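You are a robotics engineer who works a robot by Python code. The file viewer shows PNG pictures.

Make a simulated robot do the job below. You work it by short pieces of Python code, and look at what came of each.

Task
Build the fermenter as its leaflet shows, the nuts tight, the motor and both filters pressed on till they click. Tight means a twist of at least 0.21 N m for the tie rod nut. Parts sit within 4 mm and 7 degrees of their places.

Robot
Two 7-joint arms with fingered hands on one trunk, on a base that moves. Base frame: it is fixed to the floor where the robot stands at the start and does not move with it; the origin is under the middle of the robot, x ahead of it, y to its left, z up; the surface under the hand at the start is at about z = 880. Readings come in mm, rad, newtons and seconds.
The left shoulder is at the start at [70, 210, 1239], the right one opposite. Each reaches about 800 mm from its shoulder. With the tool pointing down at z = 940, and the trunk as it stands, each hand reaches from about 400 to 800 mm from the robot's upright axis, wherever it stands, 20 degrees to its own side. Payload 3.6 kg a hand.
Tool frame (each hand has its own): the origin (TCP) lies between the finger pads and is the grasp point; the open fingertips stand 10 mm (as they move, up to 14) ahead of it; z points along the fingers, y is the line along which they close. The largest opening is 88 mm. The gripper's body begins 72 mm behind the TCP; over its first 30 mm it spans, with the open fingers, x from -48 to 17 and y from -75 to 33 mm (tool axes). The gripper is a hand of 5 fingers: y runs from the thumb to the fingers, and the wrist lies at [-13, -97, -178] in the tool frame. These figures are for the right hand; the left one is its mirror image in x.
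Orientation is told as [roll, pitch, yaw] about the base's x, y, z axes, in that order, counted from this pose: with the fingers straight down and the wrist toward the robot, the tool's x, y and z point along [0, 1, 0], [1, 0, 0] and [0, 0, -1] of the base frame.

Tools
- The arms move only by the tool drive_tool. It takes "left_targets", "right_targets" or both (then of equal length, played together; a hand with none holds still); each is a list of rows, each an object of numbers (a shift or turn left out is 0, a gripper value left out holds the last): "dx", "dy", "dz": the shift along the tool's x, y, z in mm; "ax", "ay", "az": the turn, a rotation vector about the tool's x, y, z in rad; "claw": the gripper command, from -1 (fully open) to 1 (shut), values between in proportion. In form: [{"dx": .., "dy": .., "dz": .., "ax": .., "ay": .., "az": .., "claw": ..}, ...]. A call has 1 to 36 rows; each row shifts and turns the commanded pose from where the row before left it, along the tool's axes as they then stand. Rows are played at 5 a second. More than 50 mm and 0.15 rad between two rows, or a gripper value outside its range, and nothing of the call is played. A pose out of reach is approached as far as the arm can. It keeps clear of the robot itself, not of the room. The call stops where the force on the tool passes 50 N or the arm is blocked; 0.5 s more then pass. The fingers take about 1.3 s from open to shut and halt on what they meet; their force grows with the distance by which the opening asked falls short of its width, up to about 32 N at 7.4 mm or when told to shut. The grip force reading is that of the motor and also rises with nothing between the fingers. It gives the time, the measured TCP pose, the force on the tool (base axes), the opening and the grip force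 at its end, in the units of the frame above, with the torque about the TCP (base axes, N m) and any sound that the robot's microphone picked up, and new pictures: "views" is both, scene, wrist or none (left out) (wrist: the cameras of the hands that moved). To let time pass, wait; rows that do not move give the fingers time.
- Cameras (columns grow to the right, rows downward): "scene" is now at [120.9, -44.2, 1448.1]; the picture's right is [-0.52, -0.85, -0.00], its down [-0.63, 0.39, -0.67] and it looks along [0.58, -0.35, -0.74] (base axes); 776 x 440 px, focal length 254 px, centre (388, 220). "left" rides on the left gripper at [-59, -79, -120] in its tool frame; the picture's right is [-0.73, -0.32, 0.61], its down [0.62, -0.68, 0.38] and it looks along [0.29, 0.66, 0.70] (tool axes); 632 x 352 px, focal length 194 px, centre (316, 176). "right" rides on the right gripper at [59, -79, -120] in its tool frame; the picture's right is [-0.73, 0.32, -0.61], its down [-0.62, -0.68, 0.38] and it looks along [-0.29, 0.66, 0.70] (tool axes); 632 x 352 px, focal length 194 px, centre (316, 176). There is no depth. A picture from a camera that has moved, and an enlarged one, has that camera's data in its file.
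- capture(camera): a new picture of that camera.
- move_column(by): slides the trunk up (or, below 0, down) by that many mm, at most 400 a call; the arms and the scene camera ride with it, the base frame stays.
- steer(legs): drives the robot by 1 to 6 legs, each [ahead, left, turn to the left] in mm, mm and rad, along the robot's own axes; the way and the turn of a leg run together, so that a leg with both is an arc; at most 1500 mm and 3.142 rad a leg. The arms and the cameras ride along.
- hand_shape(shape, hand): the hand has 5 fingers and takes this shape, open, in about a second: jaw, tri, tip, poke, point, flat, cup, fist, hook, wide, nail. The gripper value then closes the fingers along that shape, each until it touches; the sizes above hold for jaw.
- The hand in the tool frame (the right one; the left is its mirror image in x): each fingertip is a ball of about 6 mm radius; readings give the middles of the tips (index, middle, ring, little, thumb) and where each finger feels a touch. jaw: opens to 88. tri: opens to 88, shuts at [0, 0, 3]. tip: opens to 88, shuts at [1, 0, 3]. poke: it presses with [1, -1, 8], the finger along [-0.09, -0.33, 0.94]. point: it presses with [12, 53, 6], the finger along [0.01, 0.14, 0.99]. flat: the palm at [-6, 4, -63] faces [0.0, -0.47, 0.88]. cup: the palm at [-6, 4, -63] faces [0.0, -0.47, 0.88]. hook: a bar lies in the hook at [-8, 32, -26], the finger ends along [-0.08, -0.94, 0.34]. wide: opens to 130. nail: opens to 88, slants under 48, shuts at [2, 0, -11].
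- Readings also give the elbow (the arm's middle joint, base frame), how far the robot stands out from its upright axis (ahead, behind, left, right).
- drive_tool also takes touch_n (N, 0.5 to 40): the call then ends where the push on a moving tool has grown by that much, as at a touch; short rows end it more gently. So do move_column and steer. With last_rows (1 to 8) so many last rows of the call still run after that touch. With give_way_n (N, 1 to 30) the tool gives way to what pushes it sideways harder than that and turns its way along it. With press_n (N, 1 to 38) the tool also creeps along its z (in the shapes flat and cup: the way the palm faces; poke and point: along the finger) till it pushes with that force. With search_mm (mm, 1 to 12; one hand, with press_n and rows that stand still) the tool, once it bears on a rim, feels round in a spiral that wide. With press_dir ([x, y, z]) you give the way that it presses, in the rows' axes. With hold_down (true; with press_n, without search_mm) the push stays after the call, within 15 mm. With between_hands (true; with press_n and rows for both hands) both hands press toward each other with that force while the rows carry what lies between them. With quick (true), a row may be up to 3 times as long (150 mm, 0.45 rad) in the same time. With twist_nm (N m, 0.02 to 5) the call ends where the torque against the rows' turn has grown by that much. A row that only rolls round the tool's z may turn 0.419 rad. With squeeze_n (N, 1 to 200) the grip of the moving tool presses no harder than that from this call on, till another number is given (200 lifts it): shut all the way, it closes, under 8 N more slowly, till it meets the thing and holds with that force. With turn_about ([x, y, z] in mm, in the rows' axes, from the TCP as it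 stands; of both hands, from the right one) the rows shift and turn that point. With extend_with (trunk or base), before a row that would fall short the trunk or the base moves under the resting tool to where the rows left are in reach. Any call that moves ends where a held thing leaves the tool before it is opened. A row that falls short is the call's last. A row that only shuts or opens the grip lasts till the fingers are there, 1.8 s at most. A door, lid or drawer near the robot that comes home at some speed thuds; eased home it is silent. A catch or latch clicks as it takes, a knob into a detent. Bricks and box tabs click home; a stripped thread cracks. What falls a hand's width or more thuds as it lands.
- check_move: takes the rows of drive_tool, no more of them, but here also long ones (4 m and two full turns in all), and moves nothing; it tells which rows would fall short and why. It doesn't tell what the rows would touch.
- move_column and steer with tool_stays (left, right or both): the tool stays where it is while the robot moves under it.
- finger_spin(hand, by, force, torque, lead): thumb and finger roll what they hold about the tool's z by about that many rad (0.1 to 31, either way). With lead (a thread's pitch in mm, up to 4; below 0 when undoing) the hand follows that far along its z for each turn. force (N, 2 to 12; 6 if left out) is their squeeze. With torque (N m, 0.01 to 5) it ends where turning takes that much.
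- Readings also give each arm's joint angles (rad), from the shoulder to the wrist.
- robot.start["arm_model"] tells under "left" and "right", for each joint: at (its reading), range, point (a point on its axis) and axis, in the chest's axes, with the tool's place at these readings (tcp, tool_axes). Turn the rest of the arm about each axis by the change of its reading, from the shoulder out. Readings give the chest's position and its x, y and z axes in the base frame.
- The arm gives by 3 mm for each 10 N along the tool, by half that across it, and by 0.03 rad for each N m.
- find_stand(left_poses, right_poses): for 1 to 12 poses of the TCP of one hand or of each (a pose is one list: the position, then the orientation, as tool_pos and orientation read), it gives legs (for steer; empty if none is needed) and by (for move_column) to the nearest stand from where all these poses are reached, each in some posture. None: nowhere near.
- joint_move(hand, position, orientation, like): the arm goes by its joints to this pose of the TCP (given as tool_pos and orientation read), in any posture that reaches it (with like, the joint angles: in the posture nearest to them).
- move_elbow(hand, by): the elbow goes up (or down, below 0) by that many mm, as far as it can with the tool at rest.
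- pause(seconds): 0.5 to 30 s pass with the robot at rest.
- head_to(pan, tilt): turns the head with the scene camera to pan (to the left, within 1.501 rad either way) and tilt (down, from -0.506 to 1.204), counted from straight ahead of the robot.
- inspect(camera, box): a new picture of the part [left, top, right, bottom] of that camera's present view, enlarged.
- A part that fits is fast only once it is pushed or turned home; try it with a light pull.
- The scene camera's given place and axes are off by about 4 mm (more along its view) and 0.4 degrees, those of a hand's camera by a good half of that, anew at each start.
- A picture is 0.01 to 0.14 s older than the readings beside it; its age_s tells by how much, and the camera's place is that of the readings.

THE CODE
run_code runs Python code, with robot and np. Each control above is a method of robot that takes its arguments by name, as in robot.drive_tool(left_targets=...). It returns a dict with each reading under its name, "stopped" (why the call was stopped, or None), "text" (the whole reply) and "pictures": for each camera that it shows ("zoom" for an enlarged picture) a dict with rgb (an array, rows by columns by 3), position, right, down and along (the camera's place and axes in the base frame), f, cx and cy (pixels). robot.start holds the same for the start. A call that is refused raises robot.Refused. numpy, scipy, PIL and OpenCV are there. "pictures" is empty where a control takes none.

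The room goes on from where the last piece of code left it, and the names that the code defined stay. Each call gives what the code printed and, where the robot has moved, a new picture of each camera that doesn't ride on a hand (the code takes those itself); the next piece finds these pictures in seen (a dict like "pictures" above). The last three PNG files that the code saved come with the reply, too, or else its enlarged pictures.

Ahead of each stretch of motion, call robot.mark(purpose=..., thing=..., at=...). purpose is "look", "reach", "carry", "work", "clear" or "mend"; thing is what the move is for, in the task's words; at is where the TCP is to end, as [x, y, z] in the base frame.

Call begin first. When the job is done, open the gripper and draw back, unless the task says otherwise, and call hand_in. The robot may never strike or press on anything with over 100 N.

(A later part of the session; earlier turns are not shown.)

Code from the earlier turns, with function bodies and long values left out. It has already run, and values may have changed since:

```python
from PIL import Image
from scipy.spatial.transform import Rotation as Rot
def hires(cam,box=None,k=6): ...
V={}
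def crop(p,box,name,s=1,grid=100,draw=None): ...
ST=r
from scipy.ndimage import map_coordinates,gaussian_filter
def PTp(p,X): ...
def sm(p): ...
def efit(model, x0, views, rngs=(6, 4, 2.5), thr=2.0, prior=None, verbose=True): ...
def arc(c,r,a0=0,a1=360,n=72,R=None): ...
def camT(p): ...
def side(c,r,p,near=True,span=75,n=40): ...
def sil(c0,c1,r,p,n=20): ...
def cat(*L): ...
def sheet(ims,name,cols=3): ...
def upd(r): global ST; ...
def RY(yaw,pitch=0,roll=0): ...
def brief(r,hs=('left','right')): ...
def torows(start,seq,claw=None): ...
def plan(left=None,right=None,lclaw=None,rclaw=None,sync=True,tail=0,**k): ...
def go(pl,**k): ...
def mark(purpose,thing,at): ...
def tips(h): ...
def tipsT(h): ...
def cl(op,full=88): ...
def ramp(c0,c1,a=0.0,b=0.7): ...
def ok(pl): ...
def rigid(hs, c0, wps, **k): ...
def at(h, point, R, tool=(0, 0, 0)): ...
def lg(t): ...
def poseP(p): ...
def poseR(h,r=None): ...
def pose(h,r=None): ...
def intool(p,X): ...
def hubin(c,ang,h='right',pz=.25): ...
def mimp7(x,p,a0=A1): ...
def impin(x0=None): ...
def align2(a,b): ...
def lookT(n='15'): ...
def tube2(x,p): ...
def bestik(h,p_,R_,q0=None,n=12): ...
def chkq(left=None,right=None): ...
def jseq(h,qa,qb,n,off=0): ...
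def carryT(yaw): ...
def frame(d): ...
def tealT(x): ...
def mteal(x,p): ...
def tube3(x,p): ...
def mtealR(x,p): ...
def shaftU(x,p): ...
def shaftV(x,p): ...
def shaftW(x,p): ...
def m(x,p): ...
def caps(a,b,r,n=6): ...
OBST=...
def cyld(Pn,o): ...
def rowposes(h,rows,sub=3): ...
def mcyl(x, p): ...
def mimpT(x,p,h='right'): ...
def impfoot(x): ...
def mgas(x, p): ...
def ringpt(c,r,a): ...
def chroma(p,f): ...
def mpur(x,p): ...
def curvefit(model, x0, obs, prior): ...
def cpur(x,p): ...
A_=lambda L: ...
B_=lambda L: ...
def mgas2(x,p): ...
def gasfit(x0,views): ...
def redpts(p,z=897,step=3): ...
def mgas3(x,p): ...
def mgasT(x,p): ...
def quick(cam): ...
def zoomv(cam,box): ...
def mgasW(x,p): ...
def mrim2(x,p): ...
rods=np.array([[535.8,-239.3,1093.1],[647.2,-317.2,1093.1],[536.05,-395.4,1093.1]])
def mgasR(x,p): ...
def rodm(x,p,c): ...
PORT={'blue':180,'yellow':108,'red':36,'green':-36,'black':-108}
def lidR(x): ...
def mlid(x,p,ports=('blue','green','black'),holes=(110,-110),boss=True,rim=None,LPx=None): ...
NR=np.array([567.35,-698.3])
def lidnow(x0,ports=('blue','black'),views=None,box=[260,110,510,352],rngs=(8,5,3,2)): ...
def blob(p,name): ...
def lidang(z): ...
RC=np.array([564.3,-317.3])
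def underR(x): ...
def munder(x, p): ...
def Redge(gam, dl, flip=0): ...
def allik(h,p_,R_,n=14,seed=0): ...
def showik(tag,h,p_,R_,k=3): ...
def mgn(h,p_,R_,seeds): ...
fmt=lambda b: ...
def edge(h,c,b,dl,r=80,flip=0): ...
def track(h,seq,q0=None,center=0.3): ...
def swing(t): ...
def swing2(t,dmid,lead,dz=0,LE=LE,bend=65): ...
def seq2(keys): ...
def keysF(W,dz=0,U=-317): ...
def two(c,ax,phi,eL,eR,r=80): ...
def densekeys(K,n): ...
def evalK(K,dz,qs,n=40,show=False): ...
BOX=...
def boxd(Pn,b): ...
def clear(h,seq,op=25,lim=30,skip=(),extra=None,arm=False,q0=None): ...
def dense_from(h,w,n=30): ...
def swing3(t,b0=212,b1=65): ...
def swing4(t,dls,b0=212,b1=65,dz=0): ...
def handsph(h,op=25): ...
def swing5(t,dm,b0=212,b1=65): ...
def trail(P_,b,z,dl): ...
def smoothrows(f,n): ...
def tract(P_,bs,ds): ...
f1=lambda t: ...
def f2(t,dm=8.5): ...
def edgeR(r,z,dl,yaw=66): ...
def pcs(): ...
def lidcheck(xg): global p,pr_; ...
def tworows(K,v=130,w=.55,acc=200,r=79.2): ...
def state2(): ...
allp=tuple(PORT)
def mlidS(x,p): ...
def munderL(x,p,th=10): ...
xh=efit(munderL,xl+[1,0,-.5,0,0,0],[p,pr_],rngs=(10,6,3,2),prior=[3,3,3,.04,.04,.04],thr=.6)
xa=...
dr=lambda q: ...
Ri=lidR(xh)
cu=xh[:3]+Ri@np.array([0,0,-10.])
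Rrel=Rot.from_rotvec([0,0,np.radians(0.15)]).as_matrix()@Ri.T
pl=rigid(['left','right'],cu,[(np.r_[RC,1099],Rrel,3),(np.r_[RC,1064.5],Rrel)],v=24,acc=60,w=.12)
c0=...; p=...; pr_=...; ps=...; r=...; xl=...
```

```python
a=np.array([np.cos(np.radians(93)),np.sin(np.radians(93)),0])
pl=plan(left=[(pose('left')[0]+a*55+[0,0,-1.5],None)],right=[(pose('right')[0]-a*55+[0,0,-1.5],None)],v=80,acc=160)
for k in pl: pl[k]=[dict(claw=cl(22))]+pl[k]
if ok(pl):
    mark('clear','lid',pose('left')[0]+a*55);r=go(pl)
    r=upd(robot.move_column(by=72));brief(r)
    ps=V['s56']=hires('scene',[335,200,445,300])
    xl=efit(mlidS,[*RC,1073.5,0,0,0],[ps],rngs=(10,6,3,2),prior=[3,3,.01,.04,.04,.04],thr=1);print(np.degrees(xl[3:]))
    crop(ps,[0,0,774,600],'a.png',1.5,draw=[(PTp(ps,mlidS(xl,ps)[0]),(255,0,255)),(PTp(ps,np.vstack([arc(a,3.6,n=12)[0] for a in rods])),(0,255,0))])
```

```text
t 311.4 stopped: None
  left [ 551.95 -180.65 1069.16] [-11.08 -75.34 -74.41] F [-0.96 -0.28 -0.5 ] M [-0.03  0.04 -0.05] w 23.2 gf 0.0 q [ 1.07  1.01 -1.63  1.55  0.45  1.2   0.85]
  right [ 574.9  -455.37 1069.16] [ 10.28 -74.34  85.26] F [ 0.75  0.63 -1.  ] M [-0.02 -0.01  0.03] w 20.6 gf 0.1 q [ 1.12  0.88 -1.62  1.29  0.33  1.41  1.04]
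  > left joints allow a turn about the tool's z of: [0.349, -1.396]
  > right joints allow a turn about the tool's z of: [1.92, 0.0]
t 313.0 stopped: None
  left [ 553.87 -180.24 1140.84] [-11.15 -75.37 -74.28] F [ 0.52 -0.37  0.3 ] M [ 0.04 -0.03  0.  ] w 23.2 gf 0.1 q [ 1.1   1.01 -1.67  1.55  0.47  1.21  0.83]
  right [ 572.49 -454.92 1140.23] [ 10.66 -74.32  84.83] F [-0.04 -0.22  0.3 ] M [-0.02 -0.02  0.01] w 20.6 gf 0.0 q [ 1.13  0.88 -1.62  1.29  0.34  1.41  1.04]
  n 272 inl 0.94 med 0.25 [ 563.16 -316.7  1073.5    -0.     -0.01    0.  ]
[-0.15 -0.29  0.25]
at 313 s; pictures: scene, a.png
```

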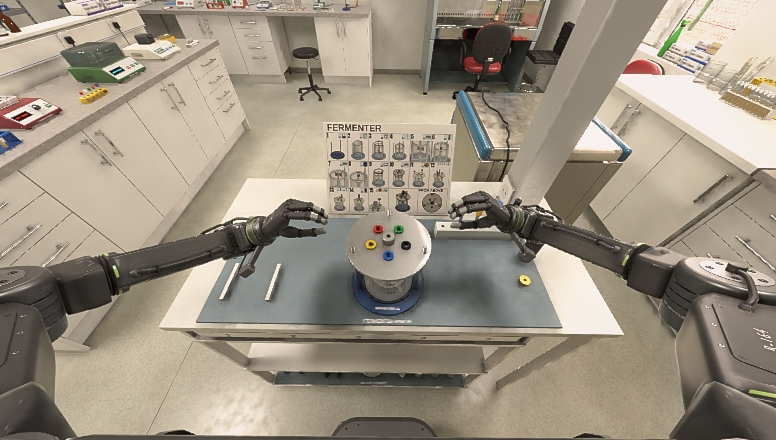

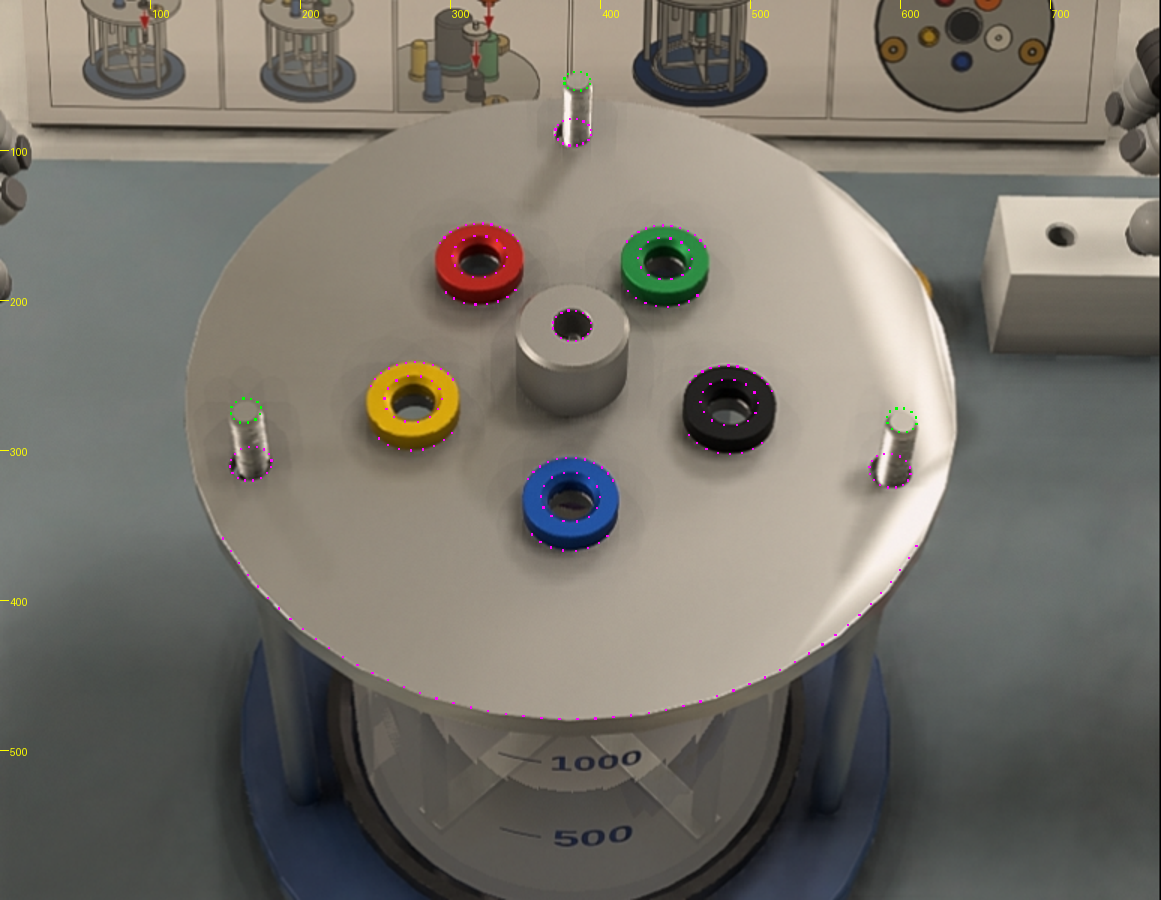

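```python
NL=np.array([702.4,107.2]);NM=np.array([733.05,-431.1])
OBST.update(lid=(564,-317,97,1065,1080),boss=(564,-317,14,1065,1094),orange=(684.5,-422.3,15,886,917),white=(759.6,-357.3,15,886,917),nutM=(*NM,15,886,906))
BOX['post']=(827,930,-826,-724,800,2000);BOX['leaflet']=(829,900,-517,-113,886,1180)
for yaw in (-10,-25,-40): showik(yaw,'left',np.r_[NL,903],RY(yaw),4)
for yaw in (20,35): showik(yaw,'right',np.r_[NR,903],RY(yaw),4)
for yaw in (-30,-50,-70): showik('A%d'%yaw,'left',np.r_[rods[0][:2],1108],RY(yaw),2)
for yaw in (30,50,70): showik('C%d'%yaw,'right',np.r_[rods[2][:2],1108],RY(yaw),2)
```

```text
-10 left [(0.84, [1.1, 0.9, -1.5, 0.9, 1.7, -0.5, -0.3], [350.0, 111.0, 1215.0]), (0.77, [0.8, 0.8, -1.0, 0.9, 1.4, -0.6, -0.3], [335.0, 102.0, 1178.0]), (0.4, [1.3, 0.8, -2.1, 0.9, -0.8, 0.3, 2.6], [372.0, 105.0, 1249.0]), (0.37, [0.6, 0.4, 0.2, 0.9, 0.6, -1.0, -0.7], [343.0, 18.0, 1110.0])]
-25 left [(0.62, [1.0, 0.8, -1.2, 0.7, 1.9, -0.7, -0.9], [359.0, 90.0, 1193.0]), (0.62, [1.2, 0.8, -1.8, 0.7, -0.7, 0.6, 2.1], [372.0, 92.0, 1222.0]), (0.52, [0.8, 0.6, -0.5, 0.7, 1.3, -0.9, -0.9], [353.0, 71.0, 1161.0]), (0.32, [0.7, 0.4, 0.2, 0.7, 0.7, -1.1, -1.0], [364.0, 30.0, 1138.0])]
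-40 left []
20 right [(0.91, [0.5, 1.2, -1.0, 1.6, 1.2, -0.4, 0.0], [233.0, -806.0, 1224.0]), (0.84, [1.0, 1.3, -1.7, 1.6, 1.2, -0.3, 0.2], [260.0, -808.0, 1262.0]), (0.42, [-0.0, 0.7, 0.0, 1.6, 1.0, -1.0, -0.4], [189.0, -727.0, 1094.0]), (0.2, [1.3, 1.2, -2.1, 1.6, -2.0, 0.2, -2.8], [277.0, -805.0, 1282.0])]
35 right [(0.96, [0.7, 1.2, -1.3, 1.5, 1.8, -0.4, -0.7], [251.0, -805.0, 1237.0]), (0.68, [1.2, 1.2, -1.9, 1.5, -1.0, 0.3, 2.3], [274.0, -804.0, 1268.0]), (0.65, [0.2, 1.0, -0.4, 1.5, 1.4, -0.8, -0.7], [216.0, -782.0, 1166.0]), (0.08, [1.6, 1.1, -2.5, 1.5, -0.2, 0.2, 1.6], [309.0, -793.0, 1304.0])]
A-30 left [(0.27, [1.9, 0.8, -2.0, 2.2, -2.2, 0.9, -1.9], [391.0, 89.0, 1380.0]), (0.27, [1.6, 0.8, -1.8, 2.2, 0.9, -1.1, 1.1], [388.0, 101.0, 1327.0])]
A-50 left [(0.35, [1.8, 0.8, -2.0, 2.2, -1.9, 0.7, -2.5], [380.0, 104.0, 1368.0]), (0.35, [1.6, 0.9, -1.7, 2.2, 1.2, -0.9, 0.5], [376.0, 113.0, 1318.0])]
A-70 left [(0.47, [1.7, 0.8, -1.8, 2.0, 1.6, -0.7, -0.1], [379.0, 109.0, 1341.0])]
C30 right [(0.26, [1.6, 0.9, -1.7, 2.3, 0.9, -1.1, 1.1], [384.0, -735.0, 1324.0]), (0.26, [1.9, 0.8, -2.0, 2.3, -2.2, 0.9, -1.9], [388.0, -723.0, 1380.0])]
C50 right [(0.34, [1.6, 0.9, -1.7, 2.2, 1.2, -0.9, 0.5], [372.0, -746.0, 1318.0]), (0.34, [1.8, 0.9, -2.0, 2.2, -1.9, 0.7, -2.5], [377.0, -738.0, 1365.0])]
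C70 right [(0.46, [1.7, 0.9, -1.8, 2.1, 1.6, -0.7, -0.1], [376.0, -742.0, 1341.0])]
at 313 s; pictures: none, as the robot has not moved
```

```python
mark('reach','tie rod nut',np.r_[NR,903]);r=upd(robot.hand_shape(shape='tip',hand='right'));r=upd(robot.hand_shape(shape='tip',hand='left'));FORCE_TRI=False
qLn=mgn('left',np.r_[NL,990],RY(-12),[[1.1,.9,-1.5,.9,1.7,-.5,-.3]])[1];qRn=mgn('right',np.r_[NR,990],RY(24),[[1.0,1.3,-1.7,1.6,1.2,-.3,.2]])[1];print(qLn.round(2),qRn.round(2))
jl=jseq('left',np.array(ST['left_joint angles']),qLn,6);jr=jseq('right',np.array(ST['right_joint angles']),qRn,6)
print([x[0].round(0).tolist() for x in jl],[x[0].round(0).tolist() for x in jr])
wl=jl+[(np.r_[NL,926],RY(-12))];wr=jr+[(np.r_[NR,926],RY(24))]
pl=plan(left=wl,right=wr,lclaw=ramp(-1,cl(42),0,.4),rclaw=ramp(-1,cl(42),0,.4),v=220,acc=350,w=.68);print(len(pl['left_targets']),ok(pl))
clear('left',pl,50,arm=True);clear('right',pl,50,arm=True)
```

```text
[ 1.13  1.   -1.37  1.12  1.53 -0.67 -0.16] [ 1.03  1.42 -1.46  1.76  1.44 -0.52 -0.07]
[[645.0, -147.0, 1126.0], [717.0, -89.0, 1102.0], [757.0, -20.0, 1072.0], [763.0, 42.0, 1038.0], [742.0, 86.0, 1008.0], [702.0, 107.0, 990.0]] [[634.0, -477.0, 1140.0], [680.0, -523.0, 1122.0], [698.0, -579.0, 1090.0], [684.0, -633.0, 1050.0], [638.0, -674.0, 1013.0], [567.0, -698.0, 990.0]]
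20 True
left clear {'table': (27.7, 40, [-0.0, -31.0, 2.0])} of 41 ik err 31 margin 0.00
right clear {'motor': (24.6, 40, [-38.0, 17.0, -54.0]), 'blue': (27.9, 26, [0.0, 31.0, 2.0]), 'table': (27.7, 40, [0.0, -31.0, 2.0])} of 41 ik err 67 margin 0.00
at 315 s; pictures: scene
```

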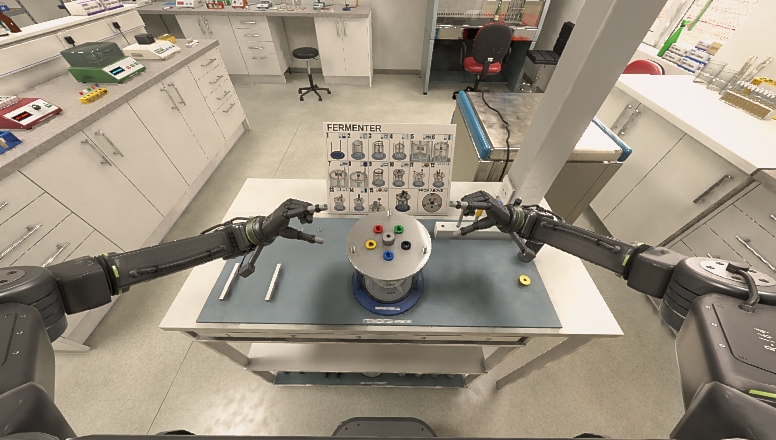

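```python
wr=[(x[0]+np.array([-35,0,8])*np.sin(np.pi*(i+1)/6),x[1],40) for i,x in enumerate(jr)]+[(np.r_[NR,926],RY(24))]
wl=[(x[0]+np.array([-25,0,0])*np.sin(np.pi*(i+1)/6),x[1],40) for i,x in enumerate(jl)]+[(np.r_[NL,926],RY(-12))]
pl=plan(left=wl,right=wr,lclaw=ramp(-1,cl(42),0,.4),rclaw=ramp(-1,cl(42),0,.4),v=220,acc=350,w=.68);clear('right',pl,50)
ext={}
for h,w,rd,y in (('left',wl,rods[0],-50),('right',wr,rods[2],50)):
    ext[h+'_targets']=pl[h+'_targets']+torows(w[-1],[(w[-1][0]+[0,0,200],w[-1][1]),(np.r_[rd[:2],1130],RY(y))])
t=robot.check_move(**ext)['text'];print(t.split('\n')[0][:300])
if 'every row' in t:
    r=go(pl)
    p=V['l57']=hires('left',[270,170,400,290]);pr_=V['r57']=hires('right',[232,170,362,290])
    def mnut(x,p,zt=905):
        c=np.array([x[0],x[1],x[2]]);return cat(arc(c,x[4],0,360,20),side(c-[0,0,1],x[3],p,False,75,20),side(c-[0,0,x[5]],x[3],p,True,40,10))
    xn={}
    for h,q,c in (('left',p,NL),('right',pr_,NR)): xn[h]=efit(mnut,[*c,904.5,14.5,4.4,9],[q],rngs=(14,10,6,3,2),prior=[3,3,.01,.5,.5,1],thr=1)
    sheet([crop(q,[0,0,780,720],None,1.1,draw=[(PTp(q,mnut(xn[h],q)[0]),(255,0,255)),(PTp(q,tipsT(h)),(0,255,0))]) for h,q in (('left',p),('right',pr_))],'a.png',2)
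```

```text
right clear {'motor': (24.6, 40, [-38.0, 17.0, -54.0]), 'table': (27.7, 40, [0.0, -31.0, 2.0])} of 41 
every row is in reach
t 322.0 stopped: None
  left [703.64 109.27 924.9 ] [  0.26  -0.16 -12.03] F [ 0.08 -0.29 -0.5 ] M [-0.   -0.02  0.02] w 42.3 gf 0.0 q [ 0.98  0.9  -1.29  0.95  1.58 -0.58 -0.31]
  right [ 570.07 -699.45  926.07] [-0.21 -0.4  24.16] F [-0.06  0.19 -0.2 ] M [-0.04 -0.01  0.01] w 41.8 gf 0.1 q [ 0.72  1.31 -1.26  1.63  1.39 -0.43 -0.12]
  > left joints allow a turn about the tool's z of: [0.349, 0.0]
  > right joints allow a turn about the tool's z of: [0.0, 0.0]
  n 50 inl 1.00 med 0.25 [701.08 107.82 904.5   14.5    4.33   9.18]
  n 50 inl 1.00 med 0.26 [ 565.43 -697.92  904.5    14.47    4.37    9.54]
at 322 s; pictures: scene, a.png
```

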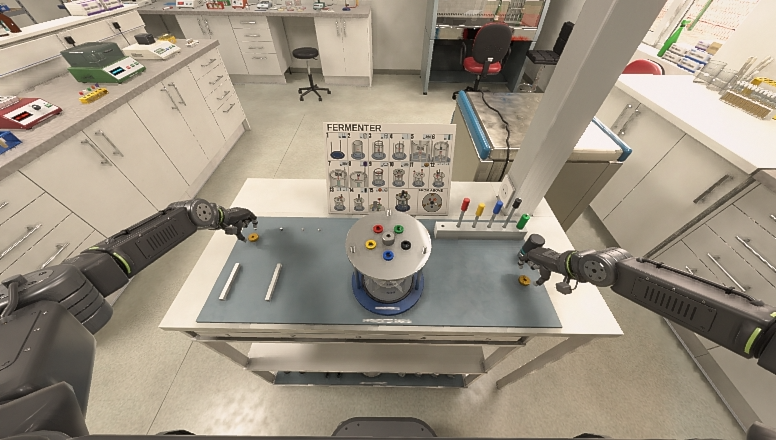

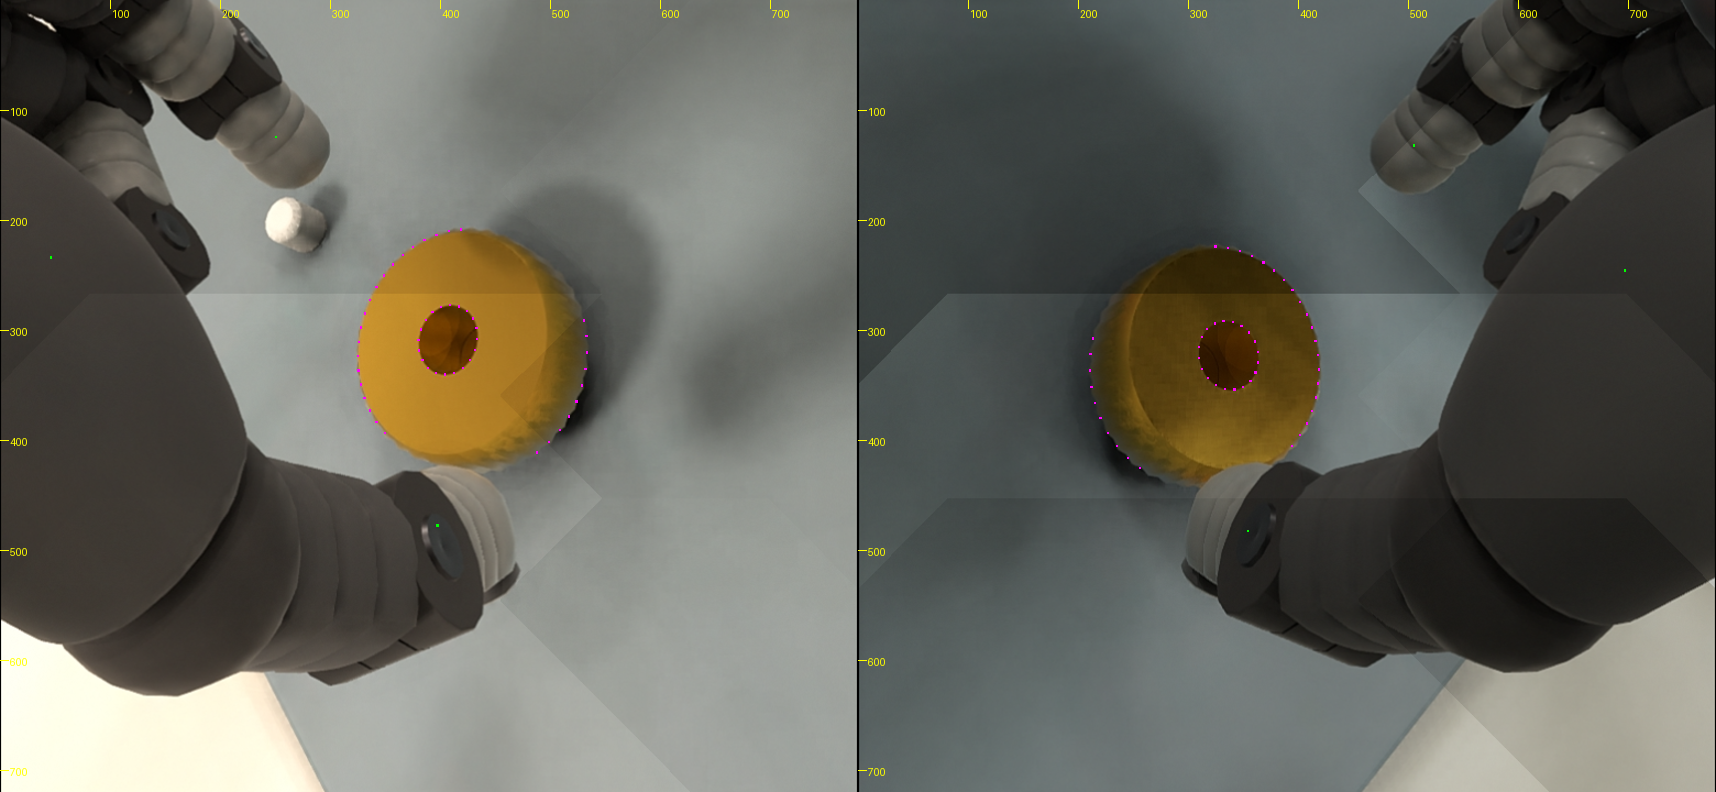

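```python
cL=xn['left'][:2]+[-0.3,0.1];cR=xn['right'][:2]+[-0.3,0]
pl=plan(left=[(np.r_[cL,912],RY(-12),5),(np.r_[cL,902.8],RY(-12))],right=[(np.r_[cR,912],RY(24),5),(np.r_[cR,902.8],RY(24))],v=50,acc=120,lclaw=cl(38),rclaw=cl(38))
r=go(pl)
p=V['l58']=hires('left',[270,170,400,290]);pr_=V['r58']=hires('right',[232,170,362,290])
for h,q in (('left',p),('right',pr_)):
    x=efit(lambda x,p:mnut(np.r_[x,14.5,4.35,9.3],p),xn[h][:3],[q],rngs=(14,10,6,3,2),prior=[3,3,2],thr=1);print(h,'top in tool',intool(q,x),tips(h)[[0,4]].tolist());xn[h][:3]=x
sheet([crop(q,[0,0,780,720],None,1.1,draw=[(PTp(q,mnut(xn[h],q)[0]),(255,0,255)),(PTp(q,tipsT(h)),(0,255,0))]) for h,q in (('left',p),('right',pr_))],'a.png',2)
```

```text
t 323.5 stopped: None
  left [700.96 105.8  904.84] [  0.28  -0.18 -12.09] F [ 0.66 -0.12  0.8 ] M [-0.02  0.    0.02] w 37.0 gf 0.2 q [ 0.94  0.87 -1.27  0.9   1.6  -0.55 -0.36]
  right [ 564.09 -697.84  903.87] [ 0.05  0.21 24.19] F [ 0.63 -0.03  0.1 ] M [0.02 0.02 0.  ] w 38.6 gf 0.1 q [ 0.69  1.28 -1.27  1.6   1.37 -0.39 -0.12]
  > left joints allow a turn about the tool's z of: [0.0, 0.0]
  > right joints allow a turn about the tool's z of: [0.0, 0.0]
  n 49 inl 0.98 med 0.27 [701.15 105.83 904.96]
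left top in tool [ 0.06  0.18 -0.11] [[0.1, 24.7, 3.8], [-0.3, -27.0, 2.8]]
  n 45 inl 1.00 med 0.33 [ 565.55 -698.39  905.04]
right top in tool [-1.1   1.1  -1.18] [[0.0, 25.2, 2.9], [0.2, -26.2, 1.5]]
at 324 s; pictures: scene, a.png
```

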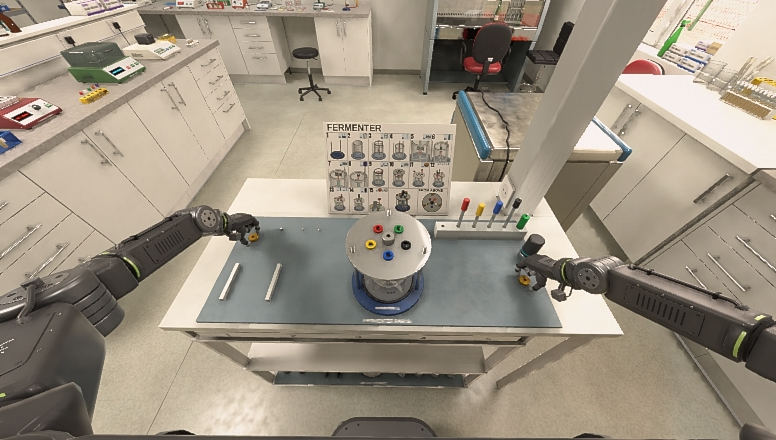

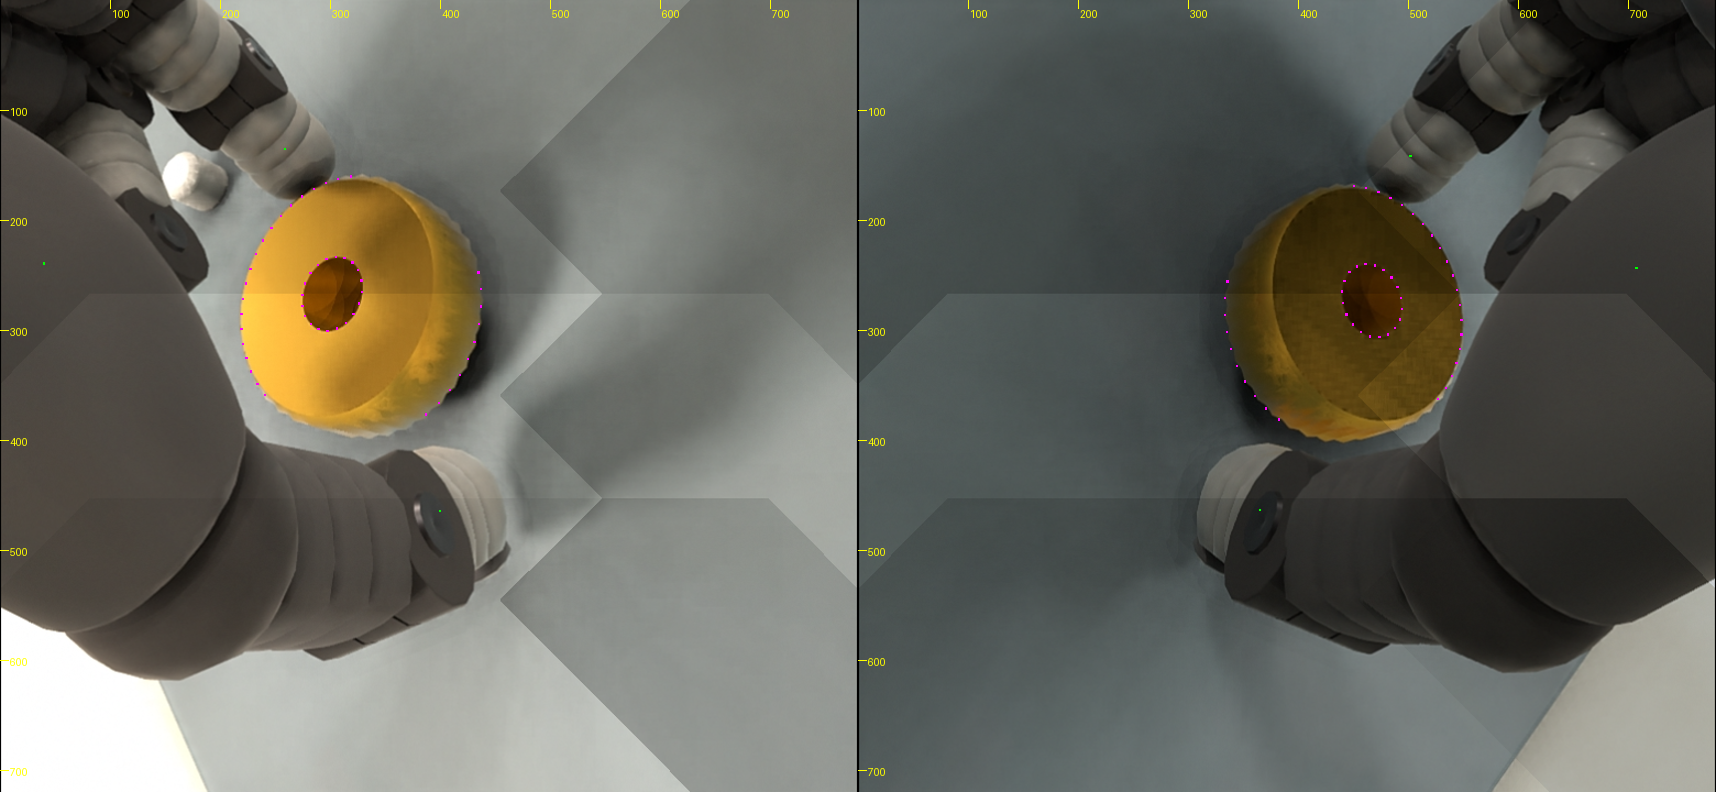

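```python
r=go(dict(left_targets=[dict(dz=2.0,claw=cl(34)),dict(claw=1.0)],right_targets=[dict(dx=-1.2,dy=1.0,dz=1.3,claw=cl(34)),dict(claw=1.0)]),squeeze_n=7)
mark('carry','tie rod nut',np.r_[rods[2][:2],1118])
r=go(plan(left=[(pose('left')[0]+[0,0,22],None)],right=[(pose('right')[0]+[0,0,22],None)],v=50,acc=120))
def mnutT(x,p):
    h=p['cam'];ph,Rh=pose(h);Ri=Rh@Rot.from_rotvec([x[3],x[4],0]).as_matrix();c=ph+Rh@x[:3];ax=Ri[:,2];v=Ri.T@(camT(p)-c);a0=np.degrees(np.arctan2(v[1],v[0]));sg=1 if h=='right' else -1
    return cat(arc(c,4.35,0,360,24,Ri),arc(c+ax*1,14.5,a0+180-sg*60-(0 if sg>0 else 110),a0+180-sg*60+(110 if sg>0 else 0),20,Ri),arc(c+ax*9.3,14.5,a0+(0 if sg>0 else -70),a0+(70 if sg>0 else 0),12,Ri),arc(c,13.7,a0+(0 if sg>0 else -80),a0+(80 if sg>0 else 0),12,Ri))
XN={}
def nutin(h,x0=None,save=None):
    q=hires(h,[270,170,400,290] if h=='left' else [232,170,362,290]);x0=np.array([0,0,-2.2,0,0.]) if x0 is None else x0
    x=efit(mnutT,x0,[q],rngs=(10,6,3,2),prior=[2,1,1,.1,.1],thr=1);XN[h]=x;print(h,'nut tilt',np.degrees(x[3:]),tips(h)[[0,4]].tolist())
    return crop(q,[100,80,680,600],None,1.4,draw=[(PTp(q,mnutT(x,q)[0]),(255,0,255)),(PTp(q,tipsT(h)),(0,255,0))])
sheet([nutin('left'),nutin('right')],'a.png',2)
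```

```text
t 326.1 stopped: None
  left [699.56 105.35 903.44] [  0.25  -0.06 -12.04] F [0.41 0.01 0.6 ] M [-0.01 -0.02  0.  ] w 24.5 gf 6.9 q [ 0.94  0.86 -1.27  0.9   1.61 -0.55 -0.37]
  right [ 565.58 -696.99  902.56] [ 0.09  0.17 23.72] F [ 0.17 -1.3  -0.2 ] M [-0.01  0.04 -0.02] w 24.1 gf 7.8 q [ 0.69  1.27 -1.27  1.59  1.36 -0.39 -0.1 ]
  > left_touch: [[-0.7, 15.5, 2.2], -, -, -, [0.1, -14.0, 1.4]]
  > right_touch: [[0.6, 15.4, 3.8], -, -, -, [-0.5, -13.2, 3.1]]
  > left joints allow a turn about the tool's z of: [0.0, 0.0]
  > right joints allow a turn about the tool's z of: [0.0, 0.0]
t 327.6 stopped: None
  left [699.23 105.76 925.19] [  0.35  -0.17 -12.04] F [ 0.7  0.1 -2. ] M [-0.01 -0.01 -0.03] w 24.5 gf 6.8 q [ 0.99  0.92 -1.33  0.98  1.58 -0.55 -0.29]
  right [ 567.39 -698.65  924.35] [ 0.03  0.24 23.83] F [ 0.03 -0.1   0.2 ] M [-0.01 -0.02  0.02] w 24.0 gf 6.8 q [ 0.71  1.31 -1.25  1.65  1.35 -0.43 -0.08]
  > left_touch: [[-0.4, 14.9, 3.2], -, -, -, [0.7, -14.1, 1.7]]
  > right_touch: [[0.1, 14.6, 3.5], -, -, -, [1.5, -14.2, 1.3]]
  > left joints allow a turn about the tool's z of: [0.524, 0.0]
  > right joints allow a turn about the tool's z of: [0.0, 0.0]
  n 68 inl 1.00 med 0.25 [ 0.57 -1.37 -1.7   0.01  0.01]
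left nut tilt [0.45 0.58] [[0.5, 18.8, 2.9], [0.0, -17.4, 1.3]]
  n 65 inl 1.00 med 0.23 [-0.26 -0.34 -2.4  -0.01 -0.01]
right nut tilt [-0.64 -0.32] [[0.6, 18.3, 2.0], [1.0, -19.1, 2.6]]
at 328 s; pictures: scene, a.png
```

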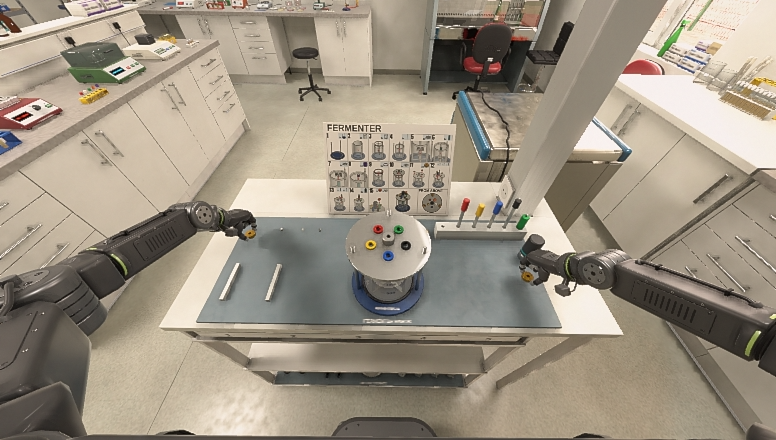

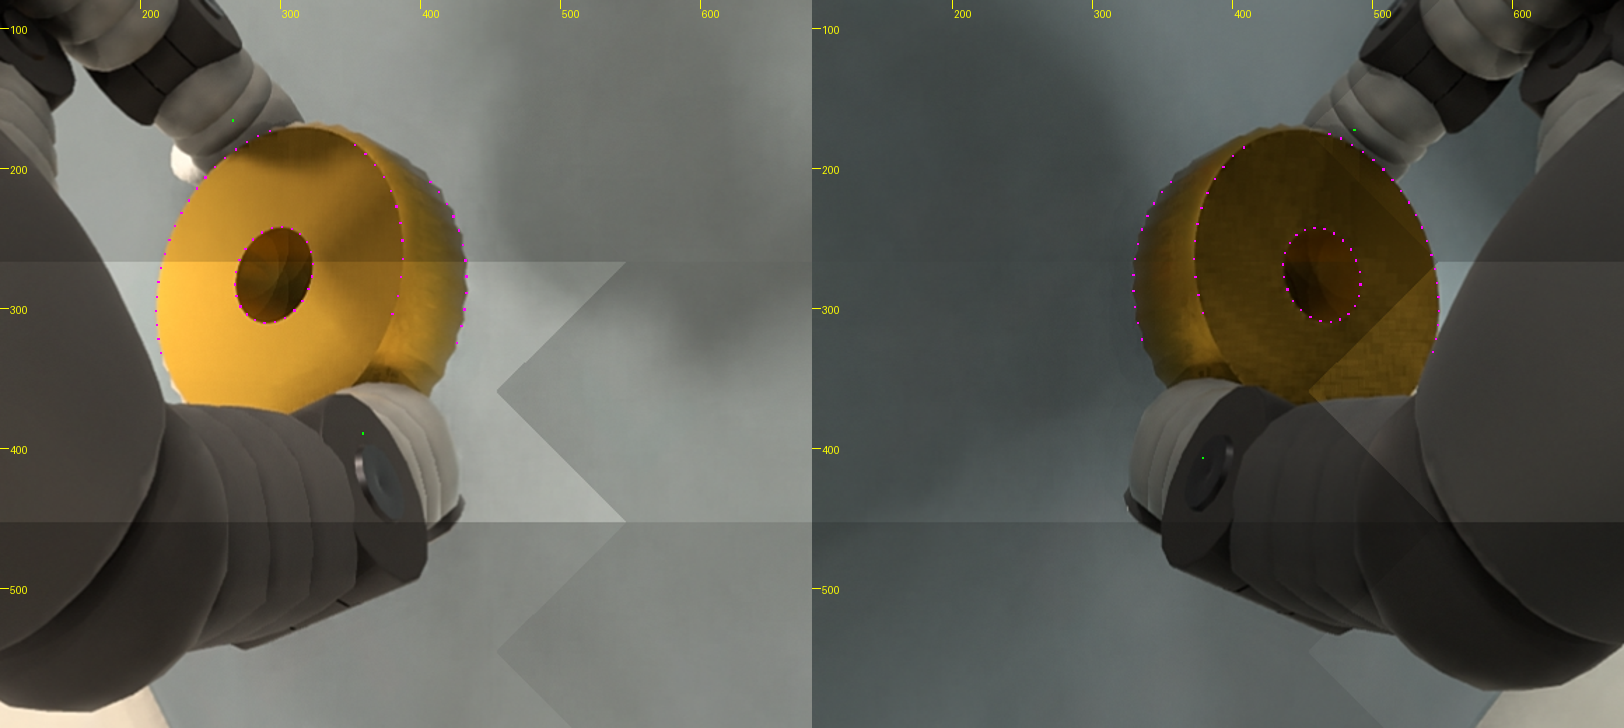

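```python
print(pose('left'),pose('right'),XN)
```

```text
(array([699.23, 105.76, 925.19]), array([[ 0.21,  0.98,  0.  ],
       [ 0.98, -0.21,  0.01],
       [ 0.01,  0.  , -1.  ]])) (array([ 567.39, -698.65,  924.35]), array([[-0.4 ,  0.91, -0.  ],
       [ 0.91,  0.4 , -0.  ],
       [ 0.  , -0.  , -1.  ]])) {'left': array([ 0.57, -1.37, -1.7 ,  0.01,  0.01]), 'right': array([-0.26, -0.34, -2.4 , -0.01, -0.01])}
at 328 s; pictures: none, as the robot has not moved
```

```python
print(OBST,BOX)
p=hires('scene',k=2);Image.fromarray(p['rgb']).save('s.png')
```

```text
{'rodA': (535.8, -239.3, 5, 886, 1094), 'rodB': (647.2, -317.2, 5, 886, 1094), 'rodC': (536.05, -395.4, 5, 886, 1094), 'vessel': (564.5, -318, 70.5, 886, 1066), 'base': (564.3, -317.4, 104, 886, 902), 'motor': (654.4, -734.6, 21, 886, 977), 'red': (734.8, -535.7, 9, 886, 1047), 'yellow': (734.9, -583.8, 9, 886, 1027), 'blue': (735.1, -632, 9, 886, 1037), 'black': (735.3, -680.2, 9, 886, 1056), 'green': (735.4, -728.3, 11, 886, 989), 'lid': (564, -317, 97, 1065, 1080), 'boss': (564, -317, 14, 1065, 1094), 'orange': (684.5, -422.3, 15, 886, 917), 'white': (759.6, -357.3, 15, 886, 917), 'nutM': (np.float64(733.05), np.float64(-431.1), 15, 886, 906)} {'bar1': (497, 609, -8, 3, 886, 901), 'bar2': (497, 609, 112, 123, 886, 901), 'rack': (716, 753, -749, -467, 886, 934), 'table': (425, 1000, -850, 260, 800, 888.3), 'post': (827, 930, -826, -724, 800, 2000), 'leaflet': (829, 900, -517, -113, 886, 1180)}
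at 328 s; pictures: s.png
```

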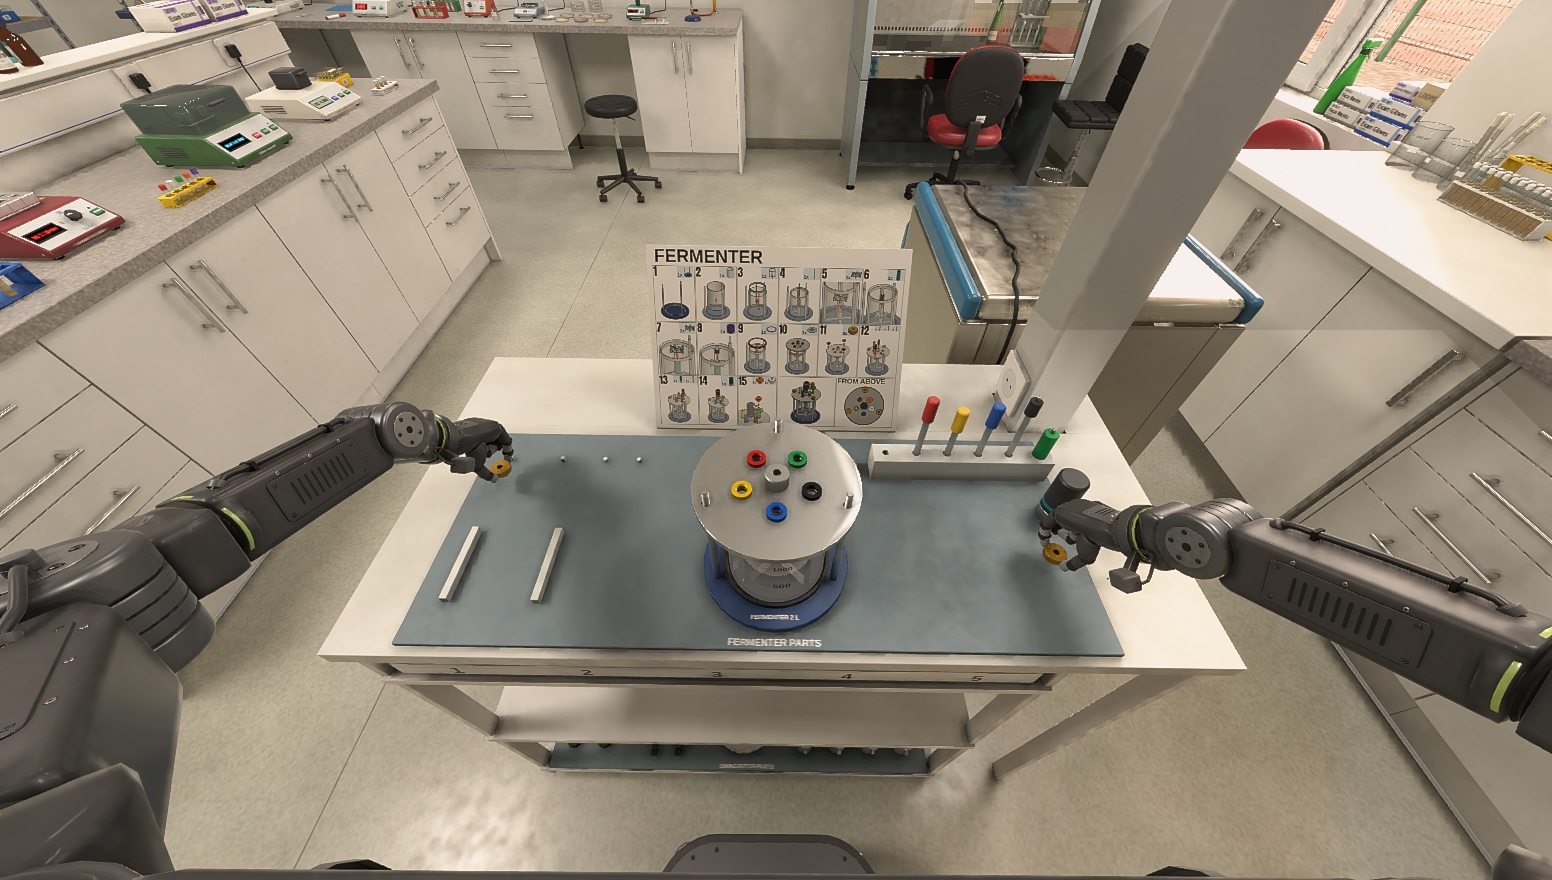

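```python
print(rods)
RL=RY(-50);RR=RY(50)
def nutpose(h,rod,zfoot,R):
    x=XN[h];return at(h,[rod[0],rod[1],zfoot],R,[x[0],x[1],x[2]+17])
rA,rB,rC=[np.array(OBST[k][:2],float) for k in ('rodA','rodB','rodC')]
gl=nutpose('left',rA,1104,RL);gr=nutpose('right',rC,1104,RR)
wl=[(np.array([660,20,1080.]),RY(-22),60),(np.array([560,-170,1140.]),RY(-45),40),gl]
wr=[(np.array([550,-640,1070.]),RY(32),60),(np.array([538,-460,1140.]),RY(47),40),gr]
pl=plan(left=wl,right=wr,v=200,w=.5)
print(len(pl['left_targets']),ok(pl))
ex=np.array([[0,0,4,15],[0,0,10,8]])
clear('left',pl,29,40,extra=ex,arm=True);clear('right',pl,29,40,extra=ex,arm=True)
```

```text
[[ 535.8  -239.3  1093.1 ]
 [ 647.2  -317.2  1093.1 ]
 [ 536.05 -395.4  1093.1 ]]
14 True
left clear {'rodA': (6.3, 28, [0.0, 0.0, 4.0]), 'vessel': (35.7, 28, [0.0, 0.0, 4.0]), 'lid': (20.3, 28, [0.0, 0.0, 4.0]), 'table': (17.9, 0, [0.0, 0.0, 4.0])} of 29 ik err 0 margin 0.35
right clear {'rodC': (5.6, 28, [0.0, 0.0, 4.0]), 'vessel': (35.0, 28, [0.0, 0.0, 4.0]), 'motor': (24.2, 0, [-38.0, 17.0, -54.0]), 'lid': (19.6, 28, [0.0, 0.0, 4.0]), 'table': (17.0, 0, [0.0, 0.0, 4.0])} of 29 ik err 0 margin 0.31
at 328 s; pictures: scene
```

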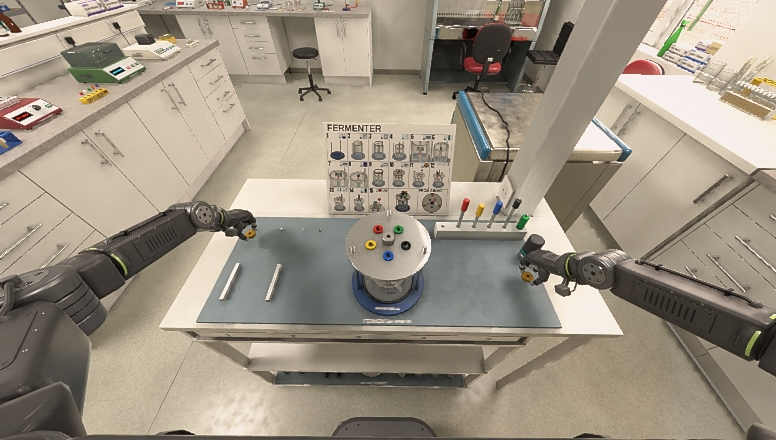

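```python
pl=plan(left=wl,right=wr,v=180,w=.45,acc=400)
mark('carry','tie rod nuts',gl[0])
r=go(pl)
ims=[nutin('left'),nutin('right')];sheet(ims,'n.png',2)
for h in ('left','right'):
    p_,R_=pose(h);print(h,p_+R_@(XN[h][:3]+[0,0,17]))
```

```text
t 331.2 stopped: None
  left [ 537.44 -240.   1121.99] [ -0.39   0.08 -49.74] F [-0.1  -0.03 -1.1 ] M [ 0.    0.   -0.02] w 24.4 gf 7.0 q [ 1.31  0.87 -1.36  2.17  1.17 -1.08  0.46]
  right [ 535.58 -392.34 1120.23] [-0.01  0.06 50.02] F [ 0.43  0.33 -0.3 ] M [-0.01 -0.03  0.01] w 23.0 gf 7.5 q [ 1.13  0.85 -1.16  2.19  1.13 -1.19  0.41]
  > left_touch: [[0.7, 14.6, 3.8], -, -, -, [0.8, -14.3, 2.5]]
  > right_touch: [[0.3, 14.5, 4.1], -, -, -, [-0.4, -14.2, 3.2]]
  > left joints allow a turn about the tool's z of: [2.094, -2.793]
  > right joints allow a turn about the tool's z of: [2.793, -2.094]
  n 68 inl 0.97 med 0.25 [ 0.54 -1.17 -1.71  0.02  0.01]
left nut tilt [0.88 0.63] [[0.5, 18.8, 2.9], [0.0, -17.4, 1.3]]
  n 67 inl 0.99 med 0.25 [-0.5  -0.14 -2.3  -0.   -0.  ]
right nut tilt [-0.17 -0.23] [[-0.3, 18.3, 3.8], [-0.2, -18.2, 3.2]]
left [ 537.   -238.81 1106.71]
right [ 535.88 -392.78 1105.53]
at 331 s; pictures: scene, n.png
```

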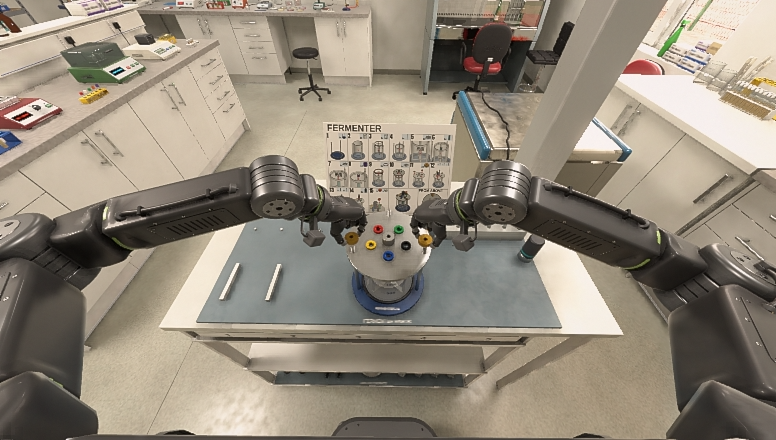

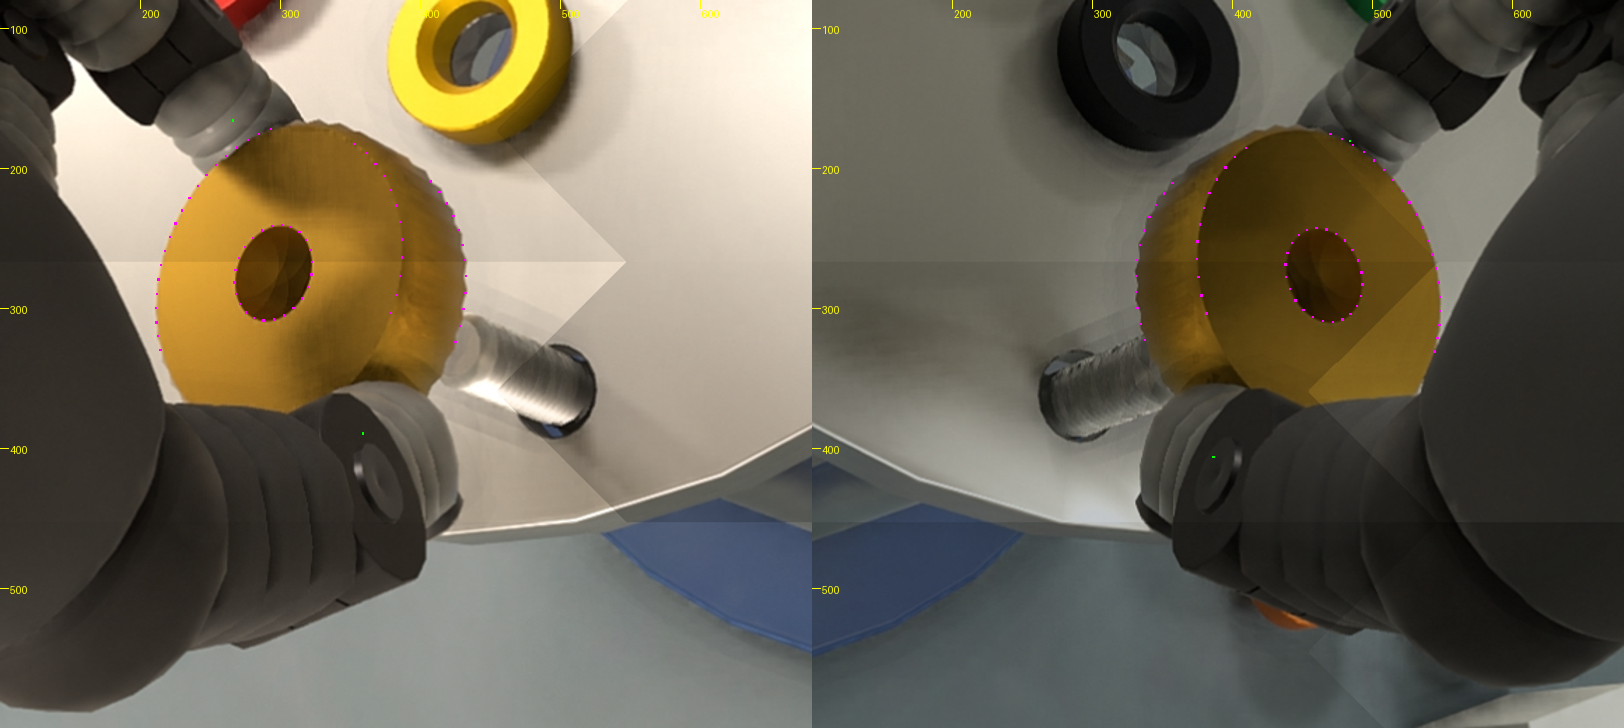

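```python
ql=hires('left',[270,170,400,290]);qr=hires('right',[232,170,362,290]);qs=hires('scene',[325,205,455,280])
ims=[]
def rodmodel(c,p,zt=1093.1,r=4):
    return cat(sil([c[0],c[1],1075],[c[0],c[1],zt-1],r,p,10),arc([c[0],c[1],zt],r-.7,0,360,16),arc([c[0],c[1],1073.5],5.3,0,360,16))[0]
for q,rd,bx in ((ql,rA,[350,250,600,450]),(qr,rC,[190,250,440,450])):
    ims.append(crop(q,bx,None,3.2,50,draw=[(PTp(q,rodmodel(rd,q)),(255,0,255))]))
for h,rd,bx in (('left',rA,[60,130,260,290]),('right',rC,[500,130,700,290])):
    p_,R_=pose(h);c=p_+R_@XN[h][:3]
    ims.append(crop(qs,bx,None,4,50,draw=[(PTp(qs,rodmodel(rd,qs)),(255,0,255)),(PTp(qs,cat(arc(c,4.35,n=16),arc(c,13.7,n=30))[0]),(0,255,0))]))
sheet(ims,'n.png',2)
```

```text
at 331 s; pictures: n.png
```

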